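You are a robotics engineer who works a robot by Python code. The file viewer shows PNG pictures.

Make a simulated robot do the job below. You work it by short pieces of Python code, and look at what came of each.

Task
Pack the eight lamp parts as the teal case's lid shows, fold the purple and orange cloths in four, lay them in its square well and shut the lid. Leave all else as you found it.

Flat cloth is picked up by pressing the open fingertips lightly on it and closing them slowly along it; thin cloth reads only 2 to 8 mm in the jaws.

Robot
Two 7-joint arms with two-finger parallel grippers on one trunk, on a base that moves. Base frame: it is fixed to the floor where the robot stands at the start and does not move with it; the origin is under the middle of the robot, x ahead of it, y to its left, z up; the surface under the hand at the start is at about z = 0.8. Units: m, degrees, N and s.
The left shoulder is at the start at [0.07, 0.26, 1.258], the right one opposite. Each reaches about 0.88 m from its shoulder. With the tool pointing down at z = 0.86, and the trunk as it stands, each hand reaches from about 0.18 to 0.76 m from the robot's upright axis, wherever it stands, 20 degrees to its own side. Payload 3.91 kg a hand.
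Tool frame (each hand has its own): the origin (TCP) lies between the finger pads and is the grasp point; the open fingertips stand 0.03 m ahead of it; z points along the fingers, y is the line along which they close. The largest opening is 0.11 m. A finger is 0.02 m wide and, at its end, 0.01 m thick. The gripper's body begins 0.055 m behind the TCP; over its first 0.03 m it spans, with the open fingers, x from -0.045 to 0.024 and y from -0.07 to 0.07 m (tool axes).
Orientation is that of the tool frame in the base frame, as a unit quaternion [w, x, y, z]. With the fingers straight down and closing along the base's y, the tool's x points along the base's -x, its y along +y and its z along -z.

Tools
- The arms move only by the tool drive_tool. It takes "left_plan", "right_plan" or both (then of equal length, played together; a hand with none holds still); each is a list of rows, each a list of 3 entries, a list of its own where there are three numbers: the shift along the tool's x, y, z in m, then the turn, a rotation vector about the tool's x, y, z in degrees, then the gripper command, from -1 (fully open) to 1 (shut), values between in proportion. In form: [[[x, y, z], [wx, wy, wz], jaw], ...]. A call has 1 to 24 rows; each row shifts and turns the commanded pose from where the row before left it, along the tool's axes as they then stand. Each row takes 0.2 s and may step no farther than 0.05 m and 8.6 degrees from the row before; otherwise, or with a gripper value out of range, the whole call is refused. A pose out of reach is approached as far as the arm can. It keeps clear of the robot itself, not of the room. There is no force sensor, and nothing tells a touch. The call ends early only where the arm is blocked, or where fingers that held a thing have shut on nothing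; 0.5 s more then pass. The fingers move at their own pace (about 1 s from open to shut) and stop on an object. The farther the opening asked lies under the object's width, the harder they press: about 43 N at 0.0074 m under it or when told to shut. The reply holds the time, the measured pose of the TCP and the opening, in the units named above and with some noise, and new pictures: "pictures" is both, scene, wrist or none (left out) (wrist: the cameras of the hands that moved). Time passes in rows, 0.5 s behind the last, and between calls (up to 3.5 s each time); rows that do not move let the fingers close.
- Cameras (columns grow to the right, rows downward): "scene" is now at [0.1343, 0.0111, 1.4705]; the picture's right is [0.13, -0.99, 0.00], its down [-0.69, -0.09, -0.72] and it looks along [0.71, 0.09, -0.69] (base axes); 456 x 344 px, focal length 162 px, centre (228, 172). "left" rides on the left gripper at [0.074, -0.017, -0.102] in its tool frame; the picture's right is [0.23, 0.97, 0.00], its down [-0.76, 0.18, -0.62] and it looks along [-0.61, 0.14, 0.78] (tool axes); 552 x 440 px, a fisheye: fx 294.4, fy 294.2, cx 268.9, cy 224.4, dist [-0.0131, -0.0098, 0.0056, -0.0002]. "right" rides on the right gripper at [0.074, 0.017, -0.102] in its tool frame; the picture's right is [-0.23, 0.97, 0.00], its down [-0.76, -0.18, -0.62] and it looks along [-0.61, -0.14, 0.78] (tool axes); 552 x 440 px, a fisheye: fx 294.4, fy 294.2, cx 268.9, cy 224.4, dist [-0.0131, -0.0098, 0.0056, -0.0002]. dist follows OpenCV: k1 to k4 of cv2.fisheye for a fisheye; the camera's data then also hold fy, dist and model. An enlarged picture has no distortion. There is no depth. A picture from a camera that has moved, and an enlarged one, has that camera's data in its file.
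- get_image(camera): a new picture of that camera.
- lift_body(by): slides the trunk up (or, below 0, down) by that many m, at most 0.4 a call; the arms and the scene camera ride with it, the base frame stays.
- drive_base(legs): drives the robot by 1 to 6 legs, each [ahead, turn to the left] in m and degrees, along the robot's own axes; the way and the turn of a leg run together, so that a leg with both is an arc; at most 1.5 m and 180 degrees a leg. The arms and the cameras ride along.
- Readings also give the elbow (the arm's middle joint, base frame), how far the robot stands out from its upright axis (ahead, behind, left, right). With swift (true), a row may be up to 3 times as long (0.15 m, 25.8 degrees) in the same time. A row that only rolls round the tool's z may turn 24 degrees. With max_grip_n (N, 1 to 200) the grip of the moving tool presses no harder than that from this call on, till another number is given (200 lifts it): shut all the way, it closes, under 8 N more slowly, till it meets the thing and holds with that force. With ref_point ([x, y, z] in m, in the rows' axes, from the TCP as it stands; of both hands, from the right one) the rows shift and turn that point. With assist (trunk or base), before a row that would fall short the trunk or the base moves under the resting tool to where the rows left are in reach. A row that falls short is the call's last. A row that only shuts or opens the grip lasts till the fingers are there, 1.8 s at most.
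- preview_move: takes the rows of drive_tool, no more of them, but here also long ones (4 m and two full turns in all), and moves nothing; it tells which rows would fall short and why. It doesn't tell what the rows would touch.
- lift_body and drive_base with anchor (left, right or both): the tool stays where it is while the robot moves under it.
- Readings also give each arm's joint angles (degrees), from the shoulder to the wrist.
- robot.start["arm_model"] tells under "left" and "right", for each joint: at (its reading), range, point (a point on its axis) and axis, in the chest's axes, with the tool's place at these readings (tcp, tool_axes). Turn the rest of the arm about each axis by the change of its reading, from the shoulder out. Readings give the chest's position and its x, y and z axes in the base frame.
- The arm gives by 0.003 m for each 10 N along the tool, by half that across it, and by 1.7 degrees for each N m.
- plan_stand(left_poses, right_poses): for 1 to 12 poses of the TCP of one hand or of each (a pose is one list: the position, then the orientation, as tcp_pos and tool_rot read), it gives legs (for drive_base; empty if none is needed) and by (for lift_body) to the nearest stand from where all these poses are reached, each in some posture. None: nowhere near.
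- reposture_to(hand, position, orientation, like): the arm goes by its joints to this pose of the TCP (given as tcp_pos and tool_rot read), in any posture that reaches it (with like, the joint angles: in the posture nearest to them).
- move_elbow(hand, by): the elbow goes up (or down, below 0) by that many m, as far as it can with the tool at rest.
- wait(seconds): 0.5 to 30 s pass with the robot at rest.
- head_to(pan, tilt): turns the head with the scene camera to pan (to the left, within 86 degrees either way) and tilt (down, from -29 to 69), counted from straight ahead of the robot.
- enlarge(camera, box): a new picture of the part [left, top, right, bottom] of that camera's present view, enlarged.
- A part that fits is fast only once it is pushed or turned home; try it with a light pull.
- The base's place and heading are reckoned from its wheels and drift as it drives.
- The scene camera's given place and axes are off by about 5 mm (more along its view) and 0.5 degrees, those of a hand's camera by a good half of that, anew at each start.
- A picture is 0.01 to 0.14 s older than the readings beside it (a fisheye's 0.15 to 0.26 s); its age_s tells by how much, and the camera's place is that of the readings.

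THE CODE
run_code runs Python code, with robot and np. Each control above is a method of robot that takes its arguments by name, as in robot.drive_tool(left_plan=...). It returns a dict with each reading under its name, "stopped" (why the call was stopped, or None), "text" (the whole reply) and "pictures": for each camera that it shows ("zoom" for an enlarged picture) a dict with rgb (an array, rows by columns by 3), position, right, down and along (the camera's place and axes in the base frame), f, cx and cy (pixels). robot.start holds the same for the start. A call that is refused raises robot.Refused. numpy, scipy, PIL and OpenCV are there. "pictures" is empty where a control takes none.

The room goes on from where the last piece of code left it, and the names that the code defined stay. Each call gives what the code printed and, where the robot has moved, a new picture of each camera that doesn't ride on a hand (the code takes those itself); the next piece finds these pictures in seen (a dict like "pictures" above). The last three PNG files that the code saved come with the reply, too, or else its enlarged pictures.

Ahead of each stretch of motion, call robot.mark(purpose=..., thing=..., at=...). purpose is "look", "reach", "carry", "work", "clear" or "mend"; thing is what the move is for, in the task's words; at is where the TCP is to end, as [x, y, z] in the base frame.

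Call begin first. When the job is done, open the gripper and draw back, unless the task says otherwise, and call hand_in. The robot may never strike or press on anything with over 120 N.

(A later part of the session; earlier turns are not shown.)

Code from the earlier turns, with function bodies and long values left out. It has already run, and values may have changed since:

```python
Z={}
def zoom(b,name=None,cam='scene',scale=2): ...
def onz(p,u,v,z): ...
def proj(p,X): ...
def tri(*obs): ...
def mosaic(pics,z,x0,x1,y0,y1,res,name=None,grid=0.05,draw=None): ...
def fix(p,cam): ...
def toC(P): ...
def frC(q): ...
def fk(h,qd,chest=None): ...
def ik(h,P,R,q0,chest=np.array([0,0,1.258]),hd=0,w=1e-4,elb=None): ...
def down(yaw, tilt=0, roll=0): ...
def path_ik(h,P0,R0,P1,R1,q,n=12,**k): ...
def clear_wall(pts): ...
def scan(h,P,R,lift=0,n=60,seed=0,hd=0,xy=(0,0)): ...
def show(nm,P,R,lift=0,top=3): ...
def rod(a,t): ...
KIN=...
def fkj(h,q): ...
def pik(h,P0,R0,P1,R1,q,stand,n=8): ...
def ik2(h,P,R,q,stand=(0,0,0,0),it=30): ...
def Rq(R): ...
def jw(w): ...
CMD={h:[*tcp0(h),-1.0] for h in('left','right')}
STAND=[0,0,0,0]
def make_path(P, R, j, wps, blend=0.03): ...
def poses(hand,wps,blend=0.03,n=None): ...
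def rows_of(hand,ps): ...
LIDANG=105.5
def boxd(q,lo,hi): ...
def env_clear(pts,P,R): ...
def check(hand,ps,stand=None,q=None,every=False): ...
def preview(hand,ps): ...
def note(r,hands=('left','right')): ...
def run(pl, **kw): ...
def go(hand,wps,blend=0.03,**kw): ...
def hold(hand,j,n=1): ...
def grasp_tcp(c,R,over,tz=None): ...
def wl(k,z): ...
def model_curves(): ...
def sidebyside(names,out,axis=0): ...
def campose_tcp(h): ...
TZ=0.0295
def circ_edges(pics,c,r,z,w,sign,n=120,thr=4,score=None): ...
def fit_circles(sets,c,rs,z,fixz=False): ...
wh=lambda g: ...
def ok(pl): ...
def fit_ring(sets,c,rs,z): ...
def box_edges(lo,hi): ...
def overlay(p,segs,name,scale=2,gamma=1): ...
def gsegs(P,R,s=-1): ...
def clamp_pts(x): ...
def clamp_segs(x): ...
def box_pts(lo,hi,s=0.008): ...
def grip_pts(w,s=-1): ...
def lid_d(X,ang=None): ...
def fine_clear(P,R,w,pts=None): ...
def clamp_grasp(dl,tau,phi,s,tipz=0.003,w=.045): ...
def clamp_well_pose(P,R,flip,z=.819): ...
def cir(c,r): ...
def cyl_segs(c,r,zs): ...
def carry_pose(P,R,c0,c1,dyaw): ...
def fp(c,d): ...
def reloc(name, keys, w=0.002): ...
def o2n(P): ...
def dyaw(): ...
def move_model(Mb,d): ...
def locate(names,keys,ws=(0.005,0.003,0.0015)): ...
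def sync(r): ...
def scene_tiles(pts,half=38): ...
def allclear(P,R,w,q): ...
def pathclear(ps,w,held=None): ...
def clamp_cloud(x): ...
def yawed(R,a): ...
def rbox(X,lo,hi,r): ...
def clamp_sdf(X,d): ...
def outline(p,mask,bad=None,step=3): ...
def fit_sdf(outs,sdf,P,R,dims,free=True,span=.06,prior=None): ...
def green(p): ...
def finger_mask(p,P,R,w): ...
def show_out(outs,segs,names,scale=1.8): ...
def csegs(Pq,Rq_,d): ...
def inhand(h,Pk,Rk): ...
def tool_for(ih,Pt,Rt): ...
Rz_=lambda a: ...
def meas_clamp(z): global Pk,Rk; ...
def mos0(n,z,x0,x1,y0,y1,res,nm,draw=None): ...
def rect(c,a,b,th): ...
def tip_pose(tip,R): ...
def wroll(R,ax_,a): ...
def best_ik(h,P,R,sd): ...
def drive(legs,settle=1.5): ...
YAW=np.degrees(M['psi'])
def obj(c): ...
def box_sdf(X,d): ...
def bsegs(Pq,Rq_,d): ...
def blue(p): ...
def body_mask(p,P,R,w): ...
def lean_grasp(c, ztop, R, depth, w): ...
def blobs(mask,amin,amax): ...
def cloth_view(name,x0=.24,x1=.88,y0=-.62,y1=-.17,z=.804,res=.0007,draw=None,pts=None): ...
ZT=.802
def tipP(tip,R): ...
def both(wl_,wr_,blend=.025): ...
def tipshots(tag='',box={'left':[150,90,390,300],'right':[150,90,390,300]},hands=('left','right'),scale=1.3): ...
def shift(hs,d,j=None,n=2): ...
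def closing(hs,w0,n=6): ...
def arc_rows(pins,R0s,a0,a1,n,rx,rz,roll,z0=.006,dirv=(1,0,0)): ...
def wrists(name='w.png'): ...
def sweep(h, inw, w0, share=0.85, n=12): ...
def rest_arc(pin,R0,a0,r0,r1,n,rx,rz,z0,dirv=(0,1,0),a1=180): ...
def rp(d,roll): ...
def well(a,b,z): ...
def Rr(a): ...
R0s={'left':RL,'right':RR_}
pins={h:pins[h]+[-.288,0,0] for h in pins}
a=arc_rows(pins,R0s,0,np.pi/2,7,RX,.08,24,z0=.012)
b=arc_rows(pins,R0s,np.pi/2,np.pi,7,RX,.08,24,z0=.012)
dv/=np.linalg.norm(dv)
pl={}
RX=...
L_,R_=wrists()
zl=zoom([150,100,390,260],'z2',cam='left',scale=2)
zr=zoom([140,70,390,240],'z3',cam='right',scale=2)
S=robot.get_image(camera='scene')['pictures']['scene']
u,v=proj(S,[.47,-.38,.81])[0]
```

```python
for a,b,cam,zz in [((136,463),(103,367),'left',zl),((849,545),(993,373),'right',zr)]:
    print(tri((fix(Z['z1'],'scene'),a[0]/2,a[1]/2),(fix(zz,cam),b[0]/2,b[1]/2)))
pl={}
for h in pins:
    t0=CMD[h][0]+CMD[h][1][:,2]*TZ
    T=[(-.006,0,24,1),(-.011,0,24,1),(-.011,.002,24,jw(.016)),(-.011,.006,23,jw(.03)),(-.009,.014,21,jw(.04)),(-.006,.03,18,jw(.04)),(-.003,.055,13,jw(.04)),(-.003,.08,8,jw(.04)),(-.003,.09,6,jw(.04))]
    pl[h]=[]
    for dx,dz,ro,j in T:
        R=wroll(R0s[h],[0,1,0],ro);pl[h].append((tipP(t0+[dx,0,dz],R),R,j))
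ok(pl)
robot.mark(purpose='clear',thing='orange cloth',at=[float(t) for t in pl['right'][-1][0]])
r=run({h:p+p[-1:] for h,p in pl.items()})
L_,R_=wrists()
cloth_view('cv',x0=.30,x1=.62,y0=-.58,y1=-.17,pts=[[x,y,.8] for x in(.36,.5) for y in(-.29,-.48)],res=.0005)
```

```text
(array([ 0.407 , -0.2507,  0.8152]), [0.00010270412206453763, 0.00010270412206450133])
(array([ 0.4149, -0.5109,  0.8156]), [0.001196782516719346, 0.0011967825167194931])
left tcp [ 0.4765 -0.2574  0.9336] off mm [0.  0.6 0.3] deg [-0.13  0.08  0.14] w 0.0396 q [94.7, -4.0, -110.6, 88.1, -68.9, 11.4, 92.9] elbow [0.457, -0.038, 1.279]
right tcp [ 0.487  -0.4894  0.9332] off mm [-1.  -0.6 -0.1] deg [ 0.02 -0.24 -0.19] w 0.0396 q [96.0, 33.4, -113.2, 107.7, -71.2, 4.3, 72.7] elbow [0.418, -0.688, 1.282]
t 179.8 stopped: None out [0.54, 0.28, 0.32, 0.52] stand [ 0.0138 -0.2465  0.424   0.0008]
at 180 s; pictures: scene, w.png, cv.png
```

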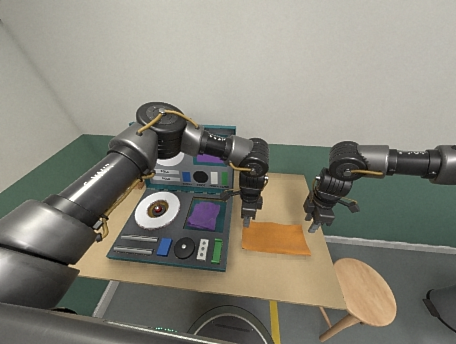

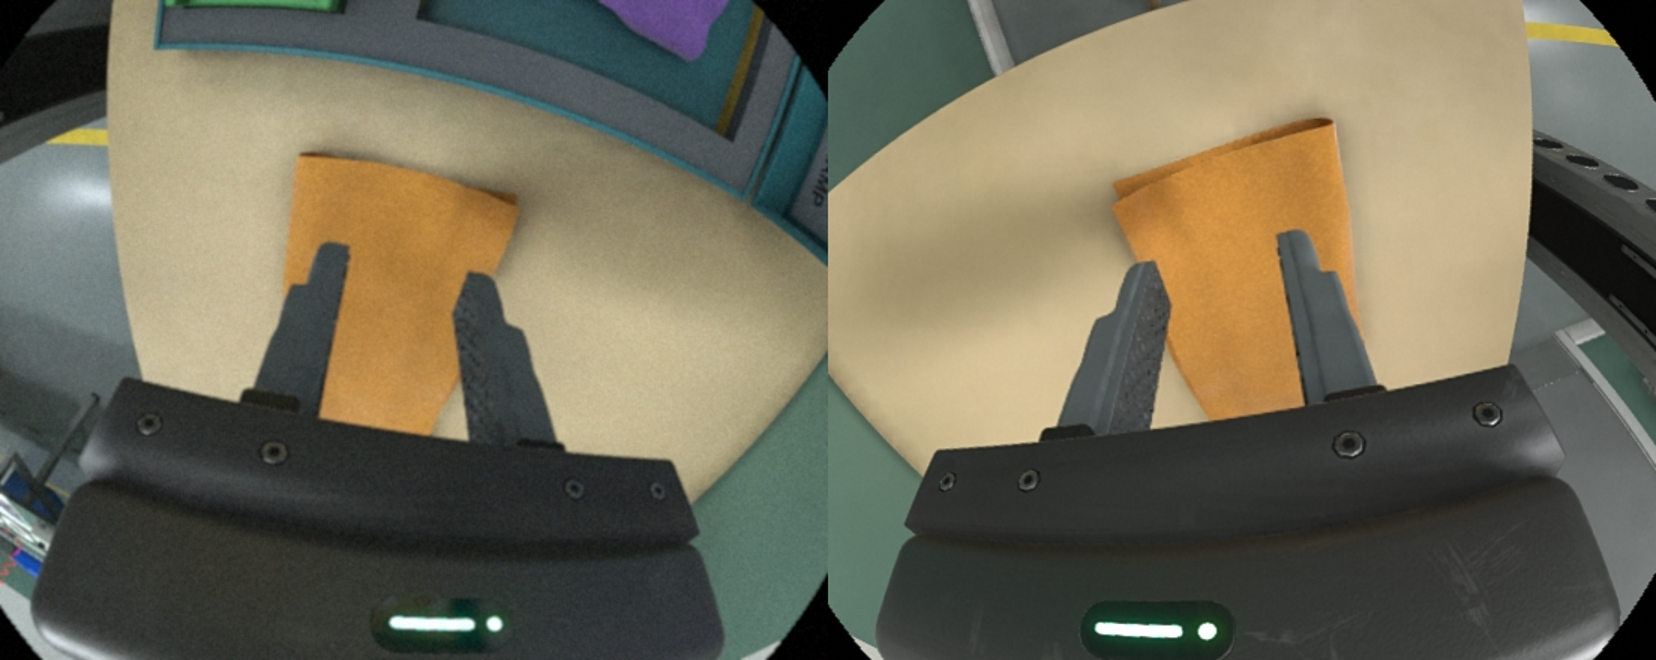

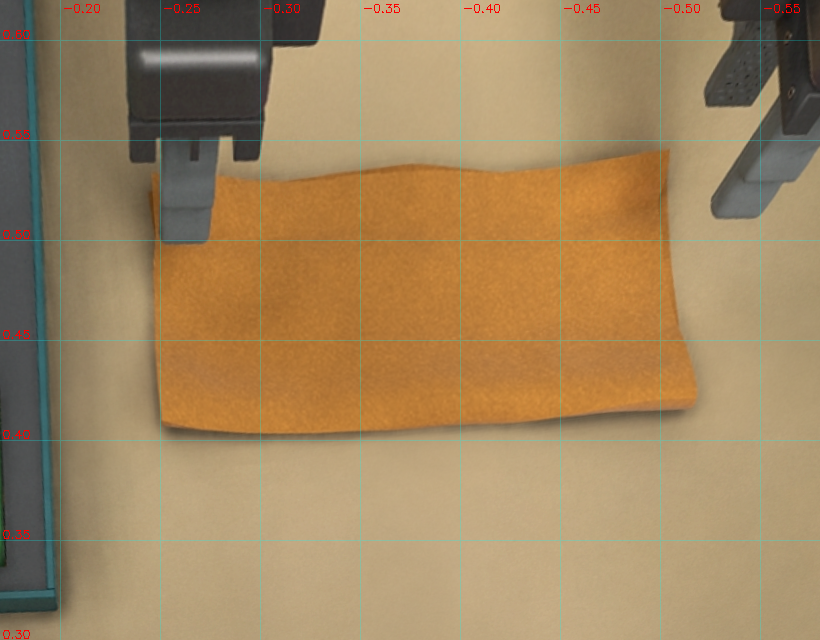

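```python
print(LIDANG)
S=robot.get_image(camera='scene')['pictures']['scene']
zr=zoom([160,50,380,230],'z3',cam='right',scale=2)
mosaic([fix(zr,'right')],.805,.39,.57,-.56,-.42,.00025,'mr',grid=.01);
```

```text
105.5
at 180 s; pictures: z3.png, mr.png
```

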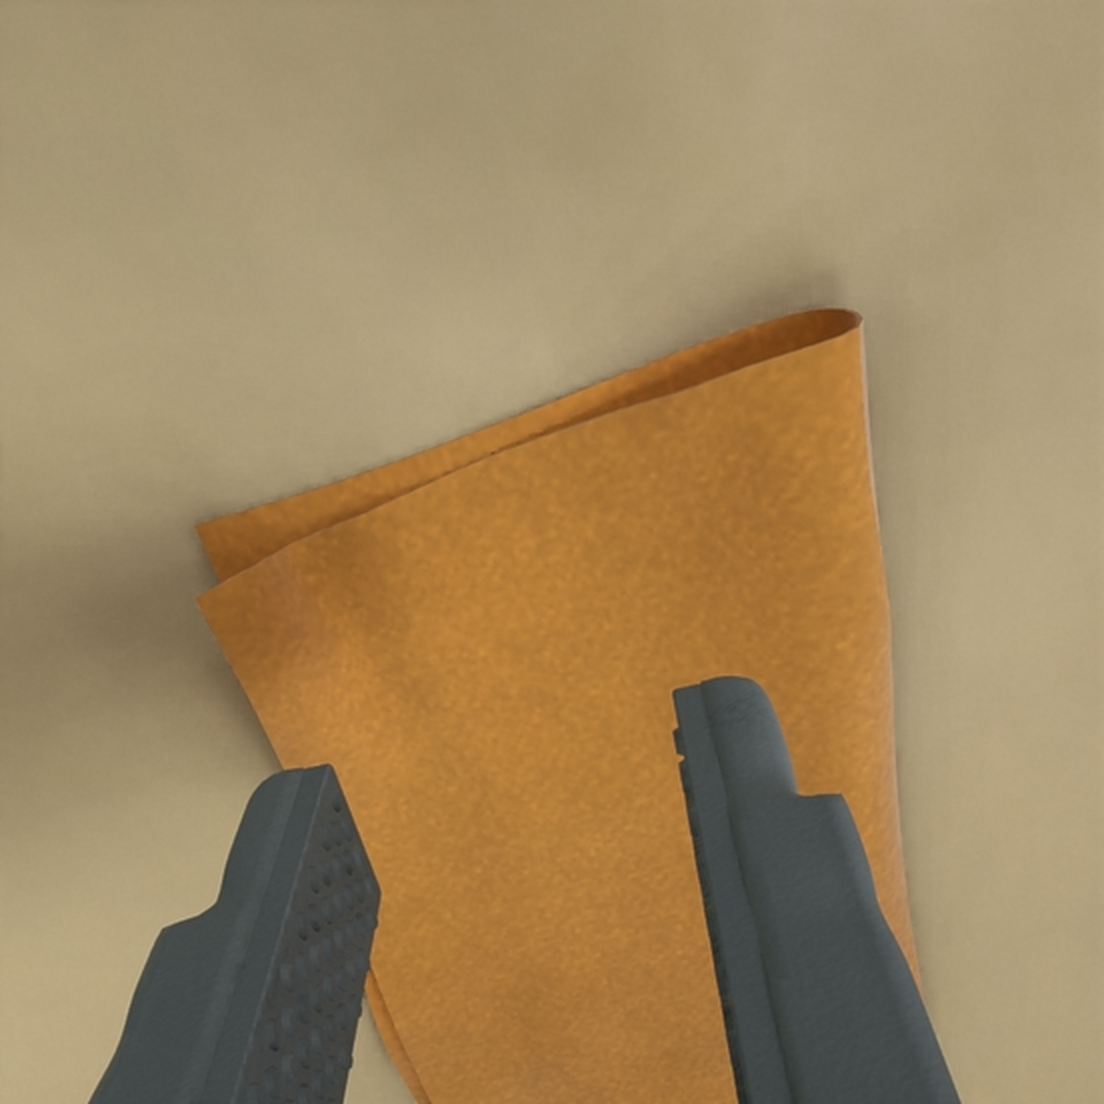

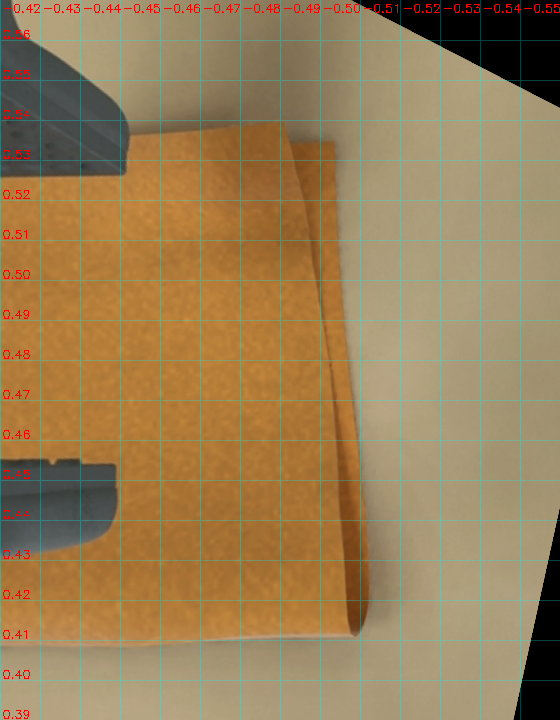

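```python
def lidpt(ang,u=.346,w=.02,b=-.11):
    a=np.radians(ang);return frC([.117-u*np.cos(a)+w*np.sin(a),b,.829+u*np.sin(a)+w*np.cos(a)])
def lidR(T,yaw=180): return down(yaw+YAW,-T if yaw==180 else T)
for sd in [list(STAND),[STAND[0],STAND[1],STAND[2],.15]]:
  print('stand',np.round(sd,3))
  for ang in (105.5,90,60,30,10,0):
    o=[]
    for T in(-15,0,15,30,45,60,75):
        R=lidR(T);P=lidpt(ang)-R[:,2]*.022
        e,q,pts=best_ik('left',P,R,sd);o.append('%d:%s'%(T,'ok' if e<1e-3 else '%.3f'%e))
    print(ang,lidpt(ang).round(3),o)
print(KIN['left'][5])
```

```text
stand [ 0.014 -0.246  0.424  0.001]
105.5 [0.749 0.043 1.157] ['-15:0.082', '0:0.035', '15:ok', '30:ok', '45:ok', '60:ok', '75:ok']
90 [0.657 0.04  1.175] ['-15:0.035', '0:ok', '15:ok', '30:ok', '45:ok', '60:ok', '75:ok']
60 [0.481 0.033 1.139] ['-15:ok', '0:ok', '15:ok', '30:ok', '45:0.033', '60:0.068', '75:0.083']
30 [0.348 0.027 1.019] ['-15:ok', '0:0.019', '15:0.059', '30:0.098', '45:0.134', '60:0.111', '75:0.073']
10 [0.3   0.026 0.909] ['-15:ok', '0:0.027', '15:0.063', '30:0.089', '45:0.069', '60:0.036', '75:0.009']
0 [0.291 0.025 0.849] ['-15:ok', '0:0.005', '15:0.035', '30:0.041', '45:0.026', '60:0.007', '75:0.013']
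stand [ 0.014 -0.246  0.424  0.15 ]
105.5 [0.749 0.043 1.157] ['-15:0.064', '0:0.018', '15:ok', '30:ok', '45:ok', '60:ok', '75:ok']
90 [0.657 0.04  1.175] ['-15:0.012', '0:ok', '15:ok', '30:ok', '45:ok', '60:ok', '75:ok']
60 [0.481 0.033 1.139] ['-15:ok', '0:ok', '15:ok', '30:ok', '45:0.017', '60:0.019', '75:0.001']
30 [0.348 0.027 1.019] ['-15:ok', '0:ok', '15:0.012', '30:0.032', '45:0.025', '60:0.002', '75:0.018']
10 [0.3   0.026 0.909] ['-15:ok', '0:ok', '15:ok', '30:ok', '45:ok', '60:ok', '75:ok']
0 [0.291 0.025 0.849] ['-15:ok', '0:ok', '15:ok', '30:ok', '45:ok', '60:ok', '75:ok']
[[ -66.  170.]
 [ -23.  147.]
 [-147.  147.]
 [   2.  144.]
 [ -84.   84.]
 [-115.  115.]
 [-172.  172.]]
at 180 s; pictures: none, as the robot has not moved
```

```python
Rf=down(182.5);W2=.048
pin2=np.array([.474,-.486,ZT])
Rp=lidR(8)
wl_=[([.465,-.15,.99],down(-115),jw(.05),.04),([.47,.15,1.09],Rp,jw(.085),.04)]
wr_=[(tipP(pin2+[0,0,.06],down(165)),down(165),jw(W2),.02),(tipP(pin2+[0,0,.022],Rf),Rf,jw(W2),.015)]
pl=both(wl_,wr_,.03)
check('left',pl['left']);check('right',pl['right']);ok(pl)
print(len(pl['left']))
robot.mark(purpose='reach',thing='orange cloth',at=[float(t) for t in tipP(pin2,Rf)])
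r=run({h:p+p[-1:] for h,p in pl.items()})
L_,R_=wrists()
zr=zoom([130,40,420,330],'z3',cam='right',scale=1.6)
mosaic([fix(zr,'right')],.805,.39,.57,-.56,-.42,.00025,'mr',grid=.01,draw=[[[pin2[0]-.01,pin2[1]+d],[pin2[0]+.01,pin2[1]+d]] for d in(-.024,.024)]);
```

```text
left 13 rows; ikerr 0.0001 q [ 127.   57. -122.  121.  -76.    9.  -27.] elbow [0.271 0.319 1.383] {'lid': 0.144, 'lwall': 0.242, 'bwall': 0.258, 'table': 0.16}
right 13 rows; ikerr 0.0001 q [  91.   31. -124.  108.  -58.   -9.  -18.] elbow [ 0.425 -0.676  1.247] {'lid': 0.28, 'lwall': 1.06, 'bwall': 0.263, 'table': 0.079}
13
left tcp [0.4691 0.1504 1.0901] off mm [-0.9  0.4  0.1] deg [-0.03 -0.15 -0.11] w 0.0847 q [125.3, 57.8, -119.8, 121.6, -77.5, 8.6, -27.2] elbow [0.272, 0.322, 1.378]
right tcp [ 0.473  -0.4862  0.8528] off mm [-1.  -0.2 -0.7] deg [-0.23  0.11 -0.32] w 0.0477 q [90.6, 30.8, -124.0, 108.3, -57.8, -9.5, -17.2] elbow [0.425, -0.675, 1.247]
t 183.1 stopped: None out [0.56, 0.28, 0.64, 0.51] stand [ 0.0141 -0.2462  0.4183  0.0031]
at 183 s; pictures: scene, w.png, z3.png, mr.png
```

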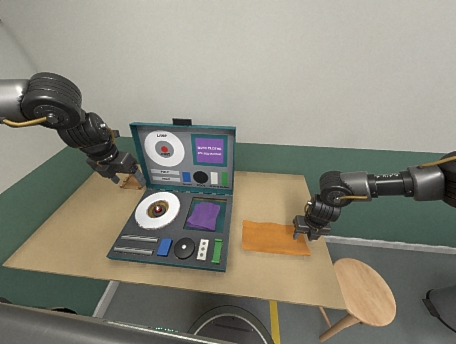

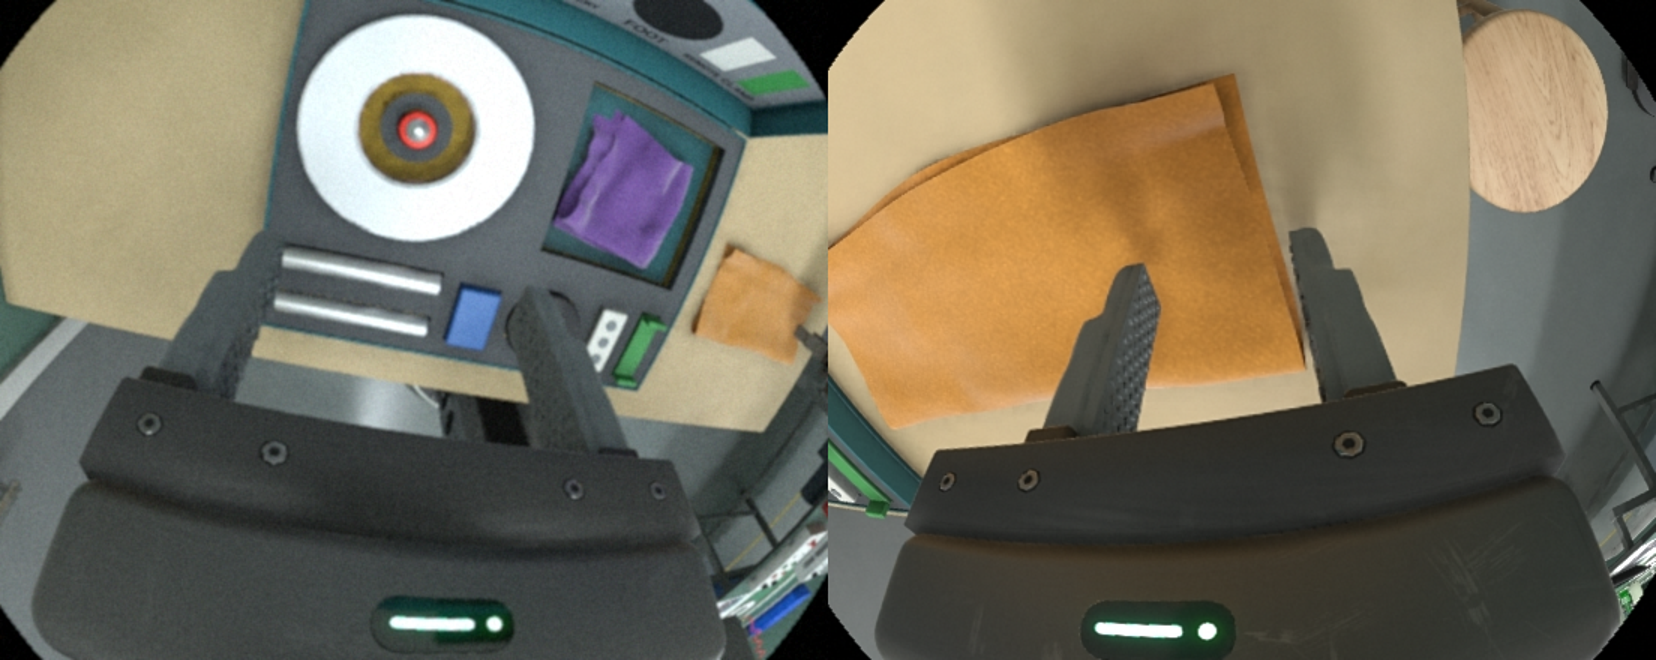

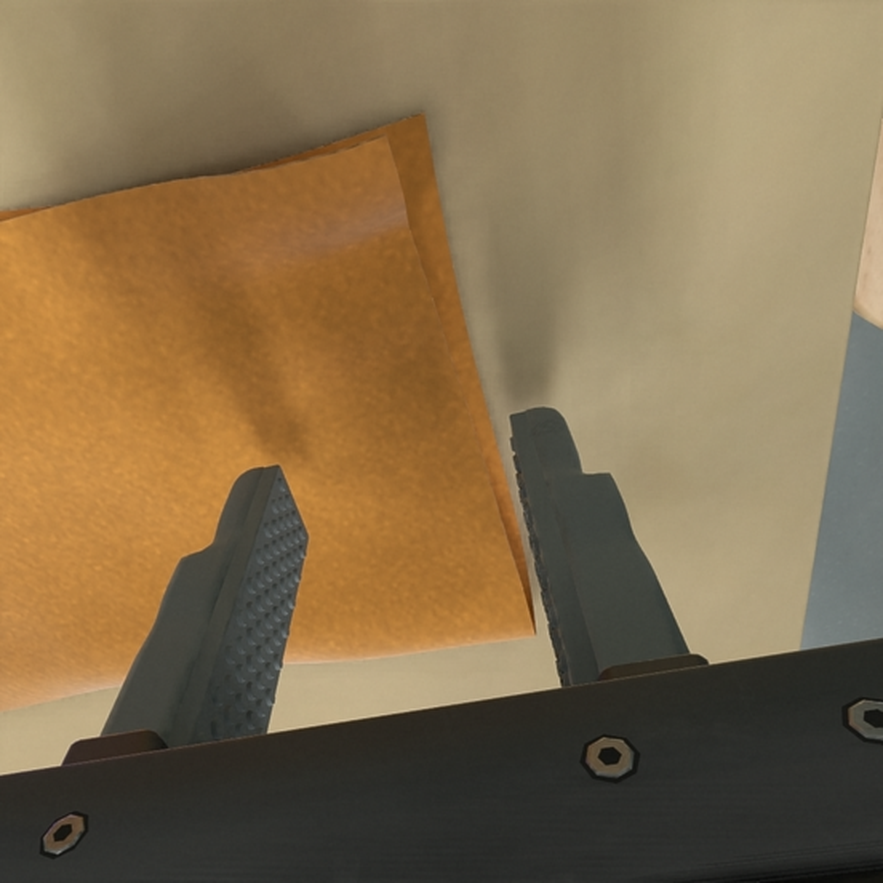

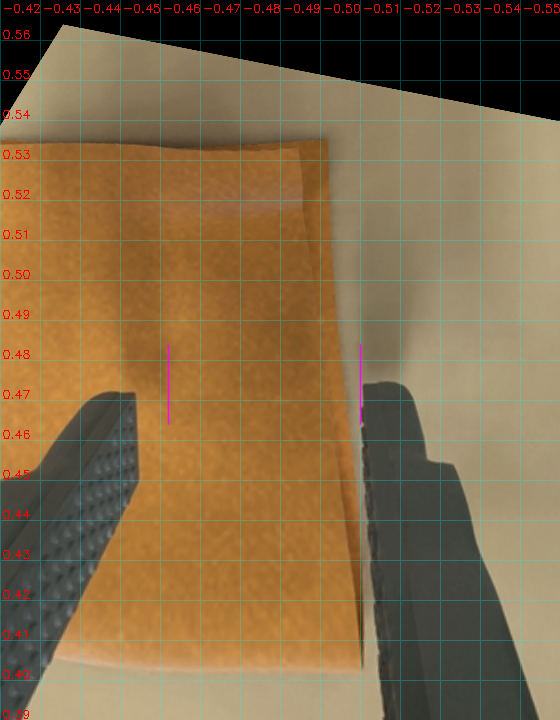

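```python
pin2=np.array([.4745,-.4845,ZT]);inw=np.array([np.sin(np.radians(-2.5)),np.cos(np.radians(2.5)),0])
ps=[(tipP(pin2+[0,0,dz],Rf),Rf,jw(W2)) for dz in(.012,.003,-.0023,-.0023)]
old=list(CMD['right']);CMD['right']=list(ps[-1]);sw=sweep('right',inw,W2);CMD['right']=old
robot.mark(purpose='reach',thing='orange cloth',at=[float(t) for t in sw[-1][0]])
r=run({'right':ps+sw})
zr=zoom([130,40,420,330],'z3',cam='right',scale=1.8)
S=robot.get_image(camera='scene')['pictures']['scene']
u,v=proj(S,[.47,-.40,.81])[0];zoom([int(u-44),int(v-33),int(u+44),int(v+33)],'z1',scale=2)
cloth_view('cv',x0=.30,x1=.62,y0=-.58,y1=-.17,pts=[[x,y,.8] for x in(.36,.5) for y in(-.29,-.48)],res=.0005);
```

```text
right tcp [ 0.4731 -0.4703  0.8314] off mm [-0.8  0.2  2.2] deg [ 0.12 -0.46  0.14] w 0.0097 q [87.4, 28.5, -123.6, 105.7, -56.5, -11.4, -17.6] elbow [0.431, -0.661, 1.228]
t 187.2 stopped: None out [0.56, 0.28, 0.64, 0.5] stand [ 0.0135 -0.2458  0.4297  0.0031]
at 187 s; pictures: scene, z3.png, z1.png, cv.png
```

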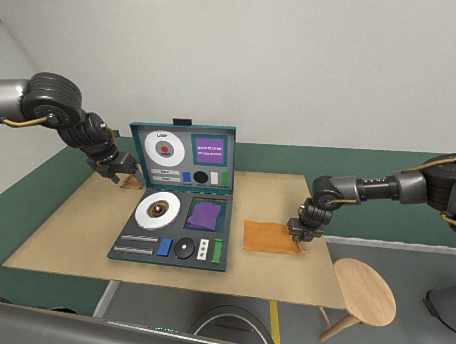

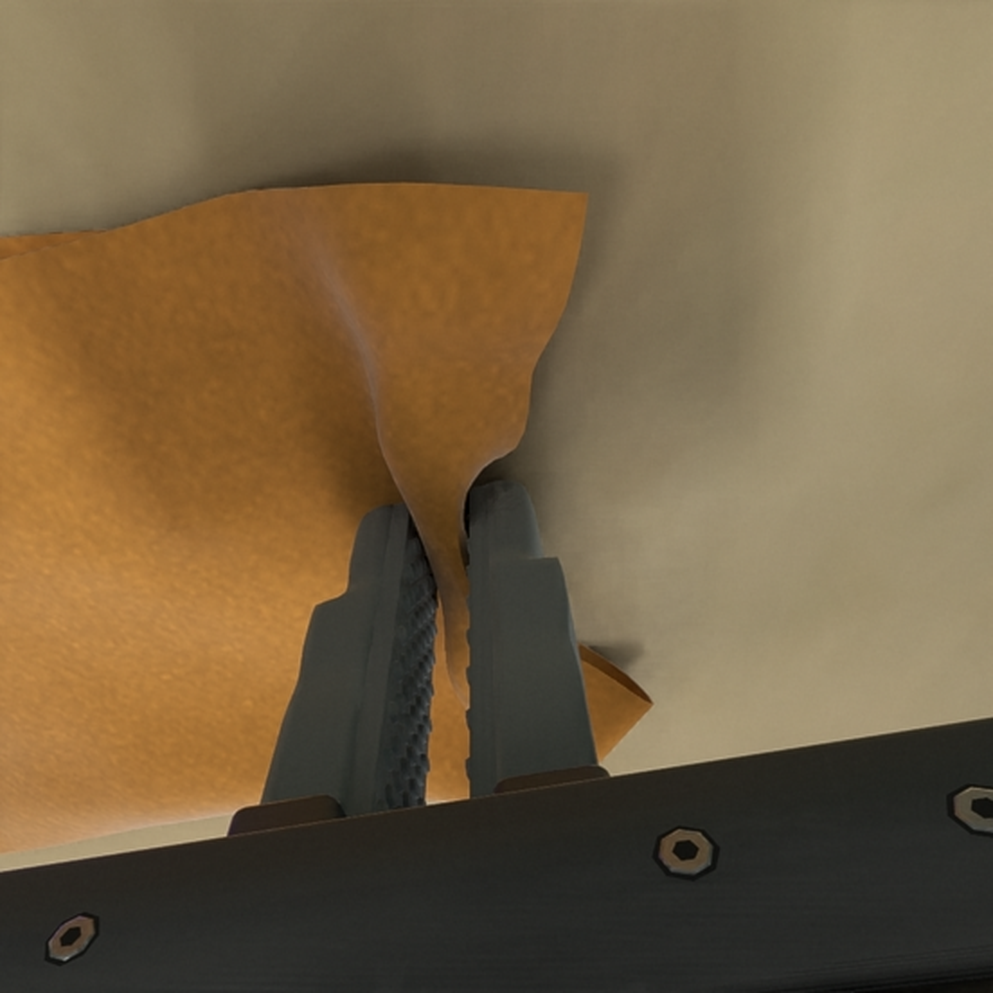

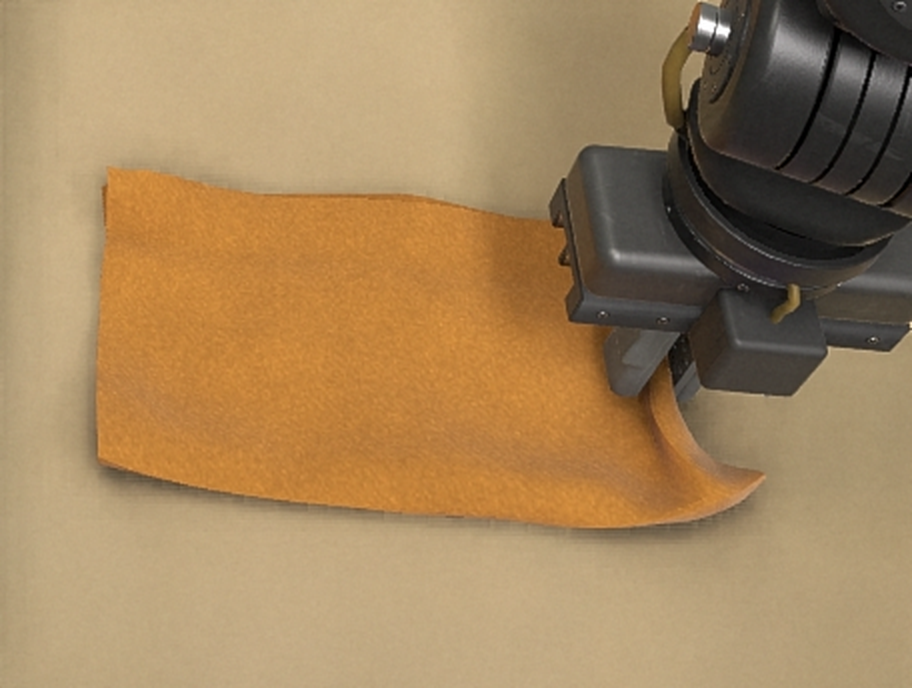

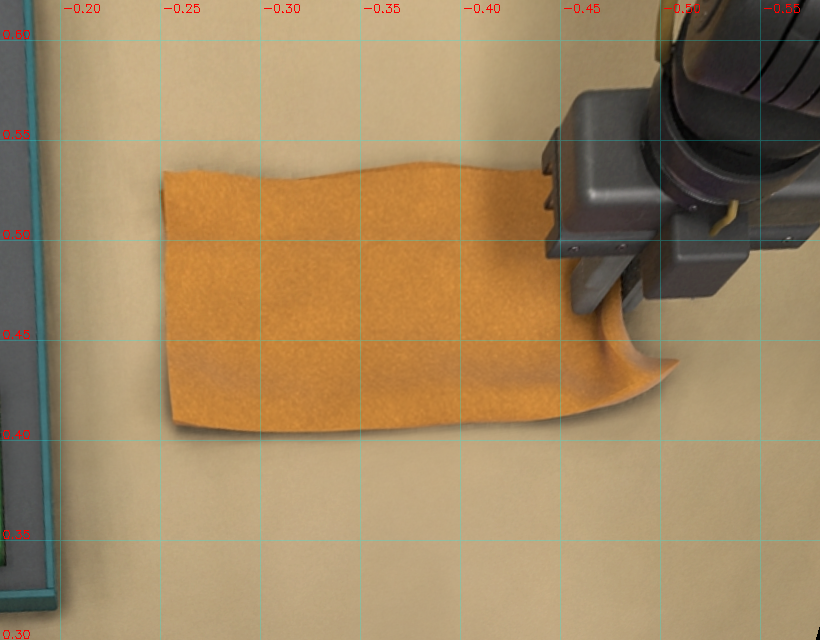

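```python
r=robot.get_image(camera='right');print(r['text'][:600]);print({k:v for k,v in r.items() if 'grip' in k})
zr=zoom([190,110,340,260],'z3',cam='right',scale=2)
```

```text
taken
{}
at 187 s; pictures: z3.png
```

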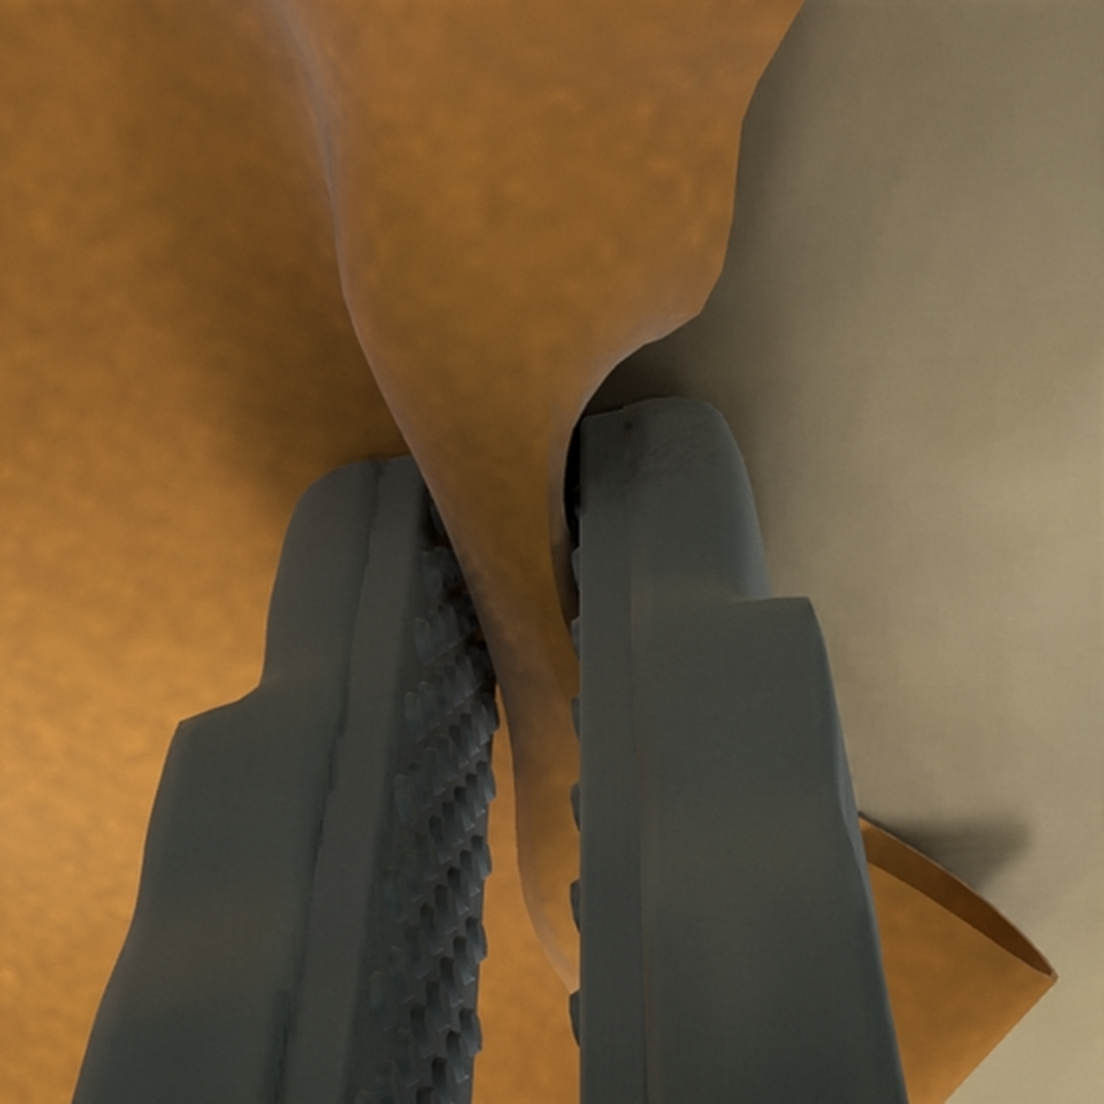

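```python
robot.mark(purpose='reach',thing='orange cloth',at=[float(t) for t in CMD['right'][0]])
r=run({'right':hold('right',1,2)},max_grip_n=30)
zr=zoom([130,40,420,330],'z3',cam='right',scale=1.8)
```

```text
right tcp [ 0.4731 -0.4703  0.8314] off mm [-0.8  0.2  2.2] deg [ 0.12 -0.46  0.14] w 0.0097 q [87.4, 28.5, -123.6, 105.7, -56.5, -11.5, -17.6] elbow [0.431, -0.661, 1.228]
t 187.7 stopped: None out [0.56, 0.28, 0.64, 0.5] stand [ 0.0135 -0.2457  0.424   0.0031]
at 188 s; pictures: scene, z3.png
```

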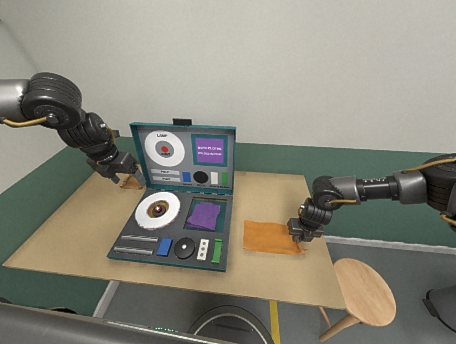

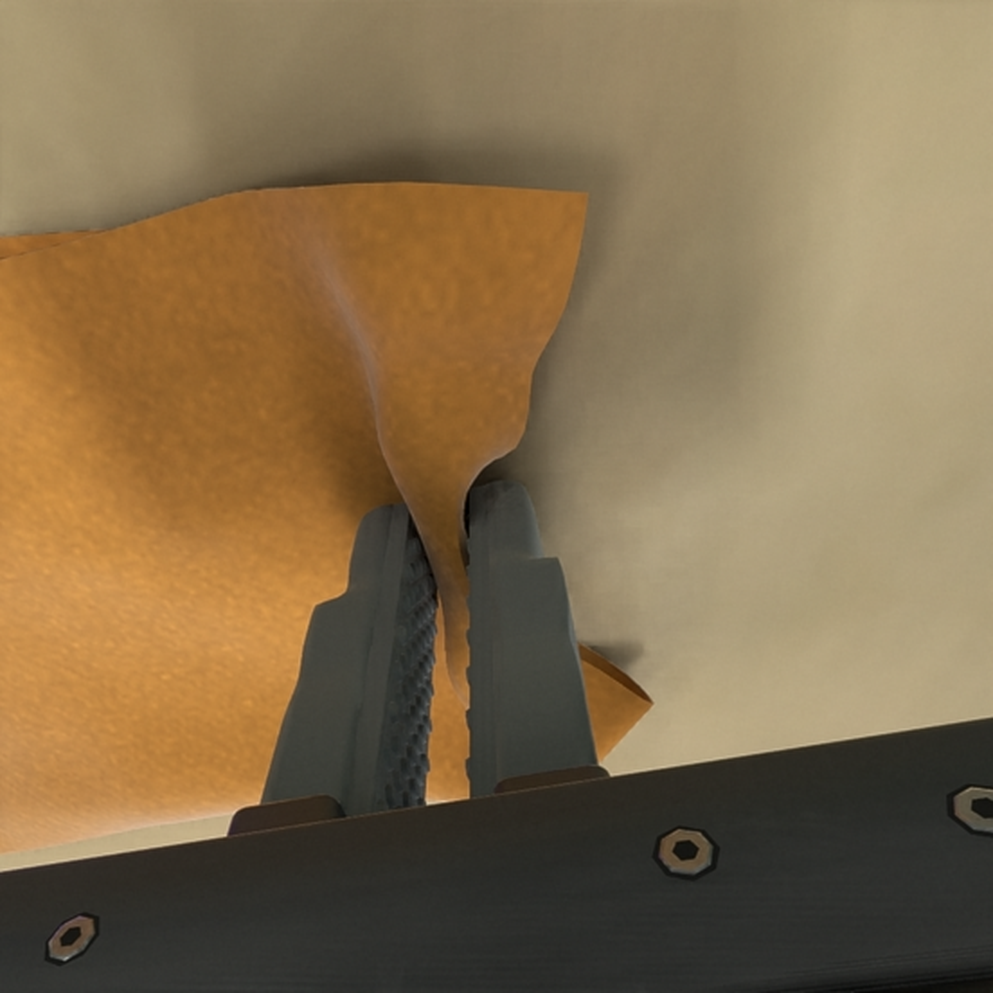

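```python
pin=CMD['right'][0]+CMD['right'][1][:,2]*TZ;pin[2]=ZT
ps=[(tipP(pin+[0,0,dz],Rf),Rf,1) for dz in(0,.002,.004,.004,.004)]
robot.mark(purpose='work',thing='orange cloth',at=[.47,-.31,.85])
r=run({'right':ps})
zr=zoom([130,40,420,330],'z3',cam='right',scale=1.8)
u,v=proj(S,[.47,-.46,.81])[0];zoom([int(u-28),int(v-21),int(u+28),int(v+21)],'z1',scale=2);
```

```text
right tcp [ 0.4726 -0.4701  0.8352] off mm [-1.3  0.4 -0.3] deg [ 0.12 -0.34  0.14] w 0.0035 q [87.8, 28.6, -123.3, 106.3, -57.0, -11.3, -17.2] elbow [0.431, -0.662, 1.231]
t 188.9 stopped: None out [0.56, 0.28, 0.64, 0.5] stand [ 0.014  -0.246   0.424   0.0031]
at 189 s; pictures: scene, z3.png, z1.png
```

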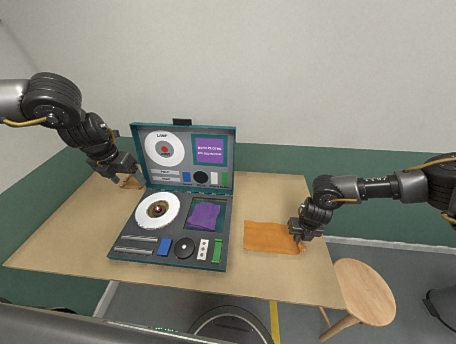

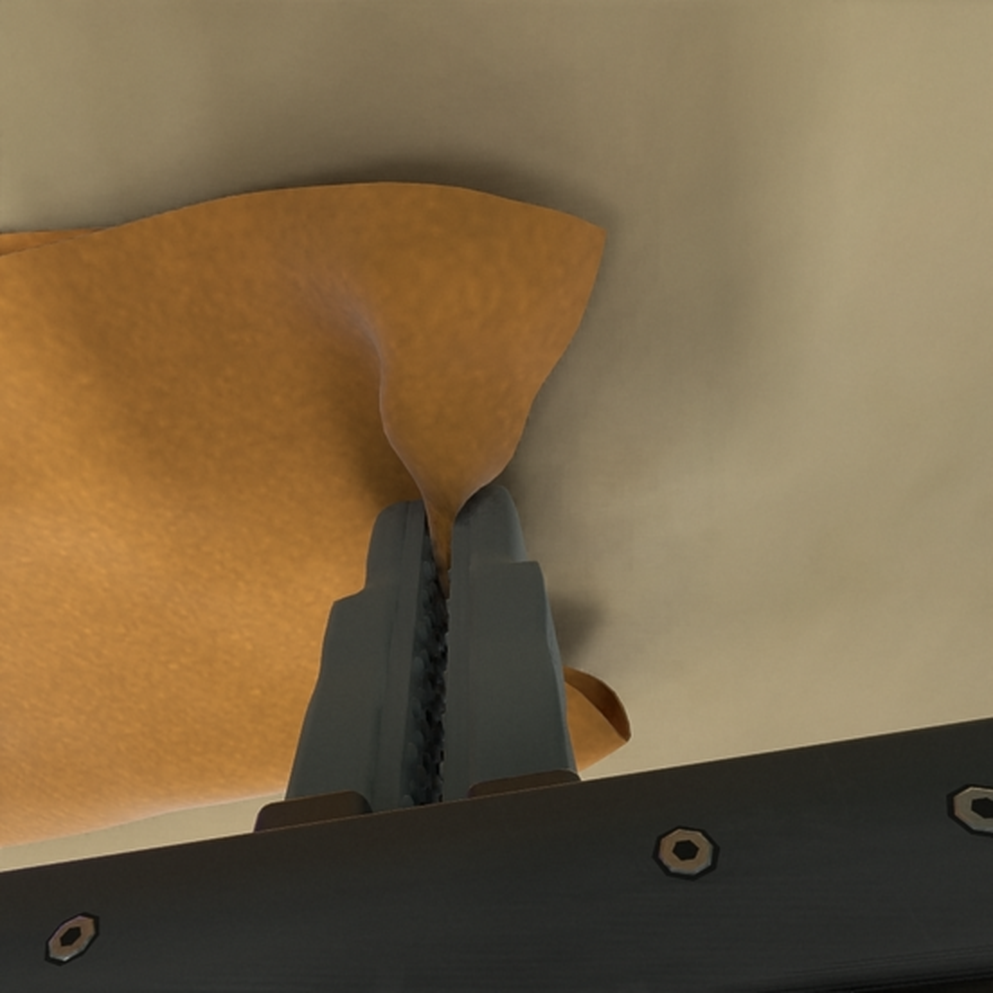

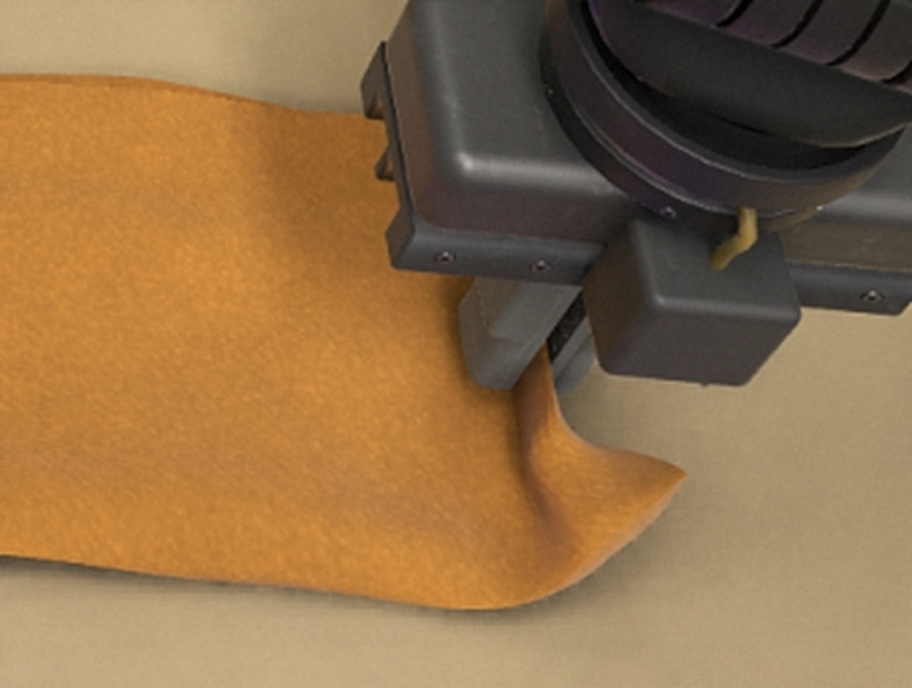

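```python
dv2=np.array([-.028,1,0]);dv2/=np.linalg.norm(dv2)
ps=arc_rows({'right':pin},{'right':Rf},0,np.radians(60),5,.078,.07,22,z0=.016,dirv=dv2)['right']
ok({'right':ps})
robot.mark(purpose='work',thing='orange cloth',at=[.47,-.30,.85])
r=run({'right':ps+ps[-1:]})
zr=zoom([110,20,440,350],'z3',cam='right',scale=1.8)
u,v=proj(S,[.47,-.40,.83])[0];zoom([int(u-44),int(v-33),int(u+44),int(v+33)],'z1',scale=2);
```

```text
right tcp [ 0.4718 -0.428   0.8971] off mm [-0.9 -0.2 -0.1] deg [-0.11 -0.18  0.15] w 0.0035 q [95.2, 18.0, -121.2, 109.9, -67.9, -5.4, -2.3] elbow [0.454, -0.595, 1.279]
t 190.5 stopped: None out [0.56, 0.28, 0.64, 0.42] stand [ 0.014  -0.2463  0.424   0.0034]
at 190 s; pictures: scene, z3.png, z1.png
```

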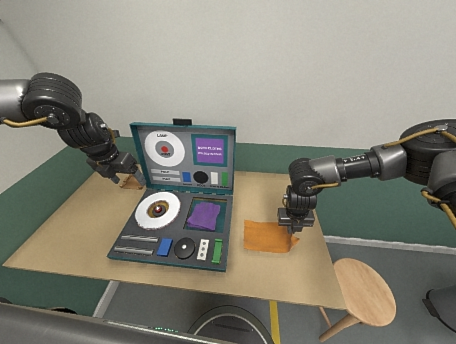

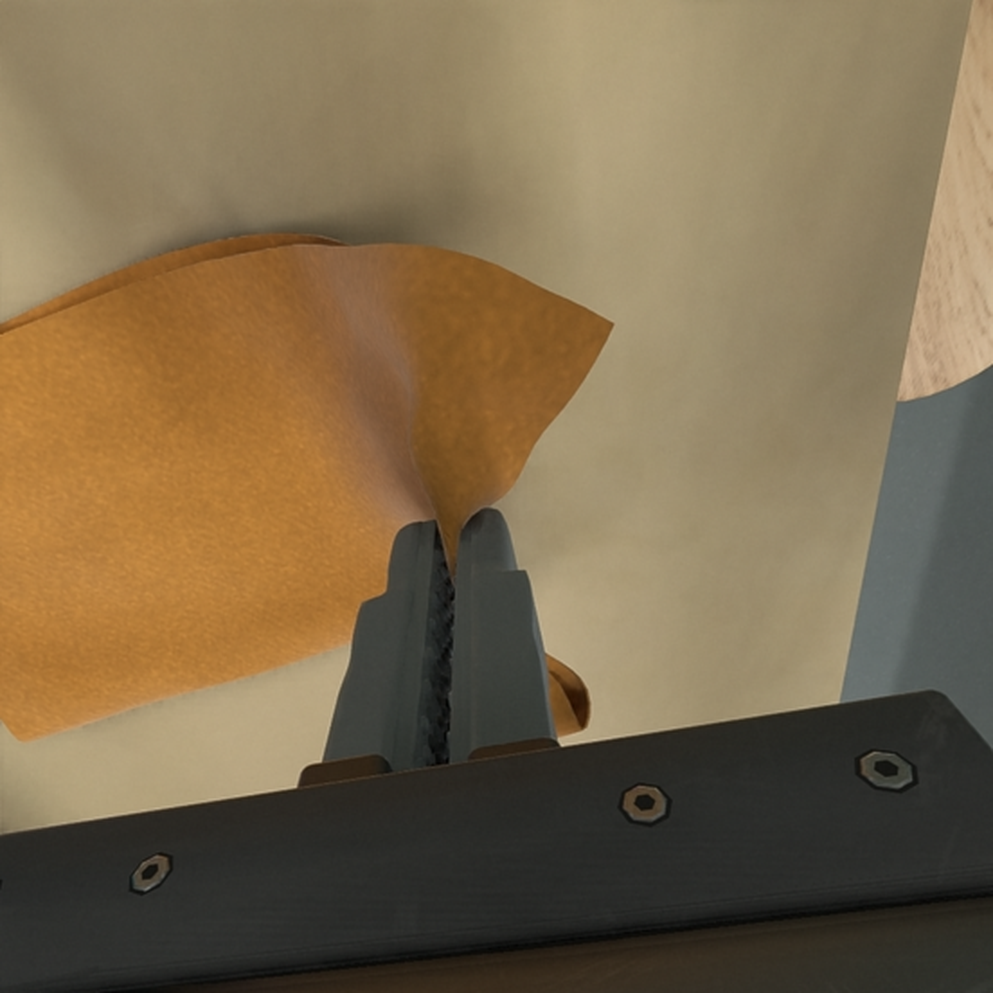

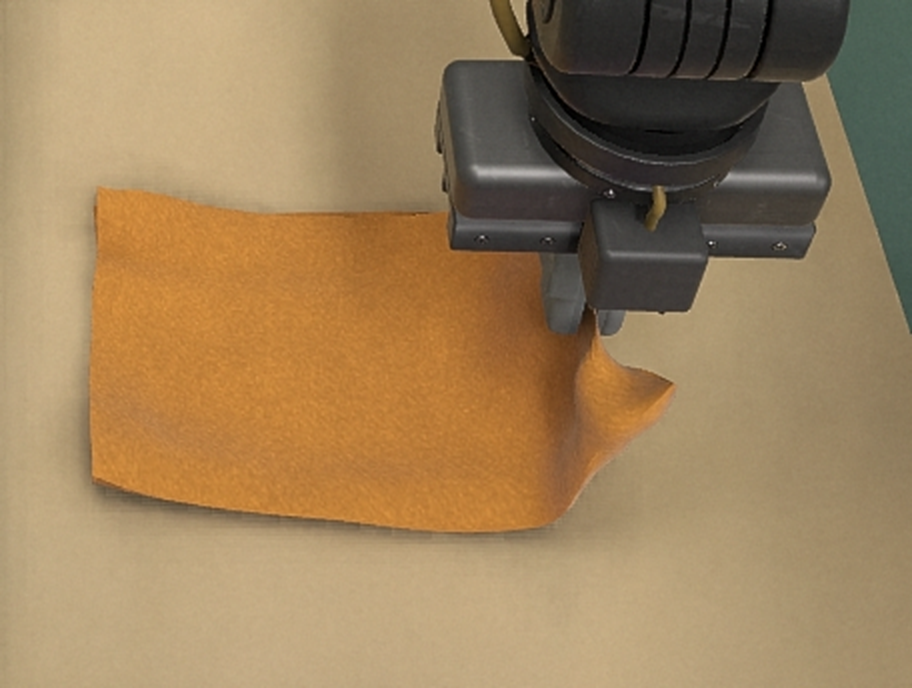

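```python
for r1 in (37,35,33,30):
    ps=rest_arc(pin,Rf,60,22/3,r1,9,.078,.07,.024,dirv=dv2)
    t=robot.preview_move(right_plan=rows_of('right',ps))['text'];print(r1,t[:200])
    if 'every row' in t: break
check('right',ps);ok({'right':ps})
robot.mark(purpose='work',thing='orange cloth',at=[float(t) for t in ps[-1][0]])
r=run({'right':ps+ps[-1:]})
zr=zoom([110,20,440,350],'z3',cam='right',scale=1.8)
u,v=proj(S,[.47,-.33,.83])[0];zoom([int(u-40),int(v-30),int(u+40),int(v+30)],'z1',scale=2)
zl=zoom([440,130,552,270],'z2',cam='left',scale=1.5)
```

```text
37 right hand would fall short: row 9 (row 9: joint 2, 5 at its end (1 is at the shoulder); short by 0.011 m and 3.0 degrees; no clear posture reaches the last pose from here; it does with the base 0.1 m
35 right hand would fall short: row 9 (row 9: joint 2, 5 at its end (1 is at the shoulder); short by 0.003 m and 1.0 degrees; the last pose is in reach with the trunk moved by -0.05 m; with assist the ro
33 every row is in reach
right 9 rows; ikerr 0.0056 q [  87.  -21. -132.   73.  -82.   10.    1.] elbow [ 0.428 -0.346  1.221] {'lid': 0.093, 'lwall': 0.763, 'bwall': 0.26, 'table': 0.032}
right tcp [ 0.4683 -0.2984  0.8497] off mm [-0.8  0.1 -1. ] deg [ 0.02 -0.35  0.11] w 0.0033 q [87.4, -23.5, -135.0, 72.4, -80.5, 13.0, 1.7] elbow [0.421, -0.332, 1.224]
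t 192.9 stopped: None out [0.55, 0.28, 0.64, 0.34] stand [ 0.0137 -0.246   0.4183  0.0029]
at 193 s; pictures: scene, z3.png, z1.png, z2.png
```

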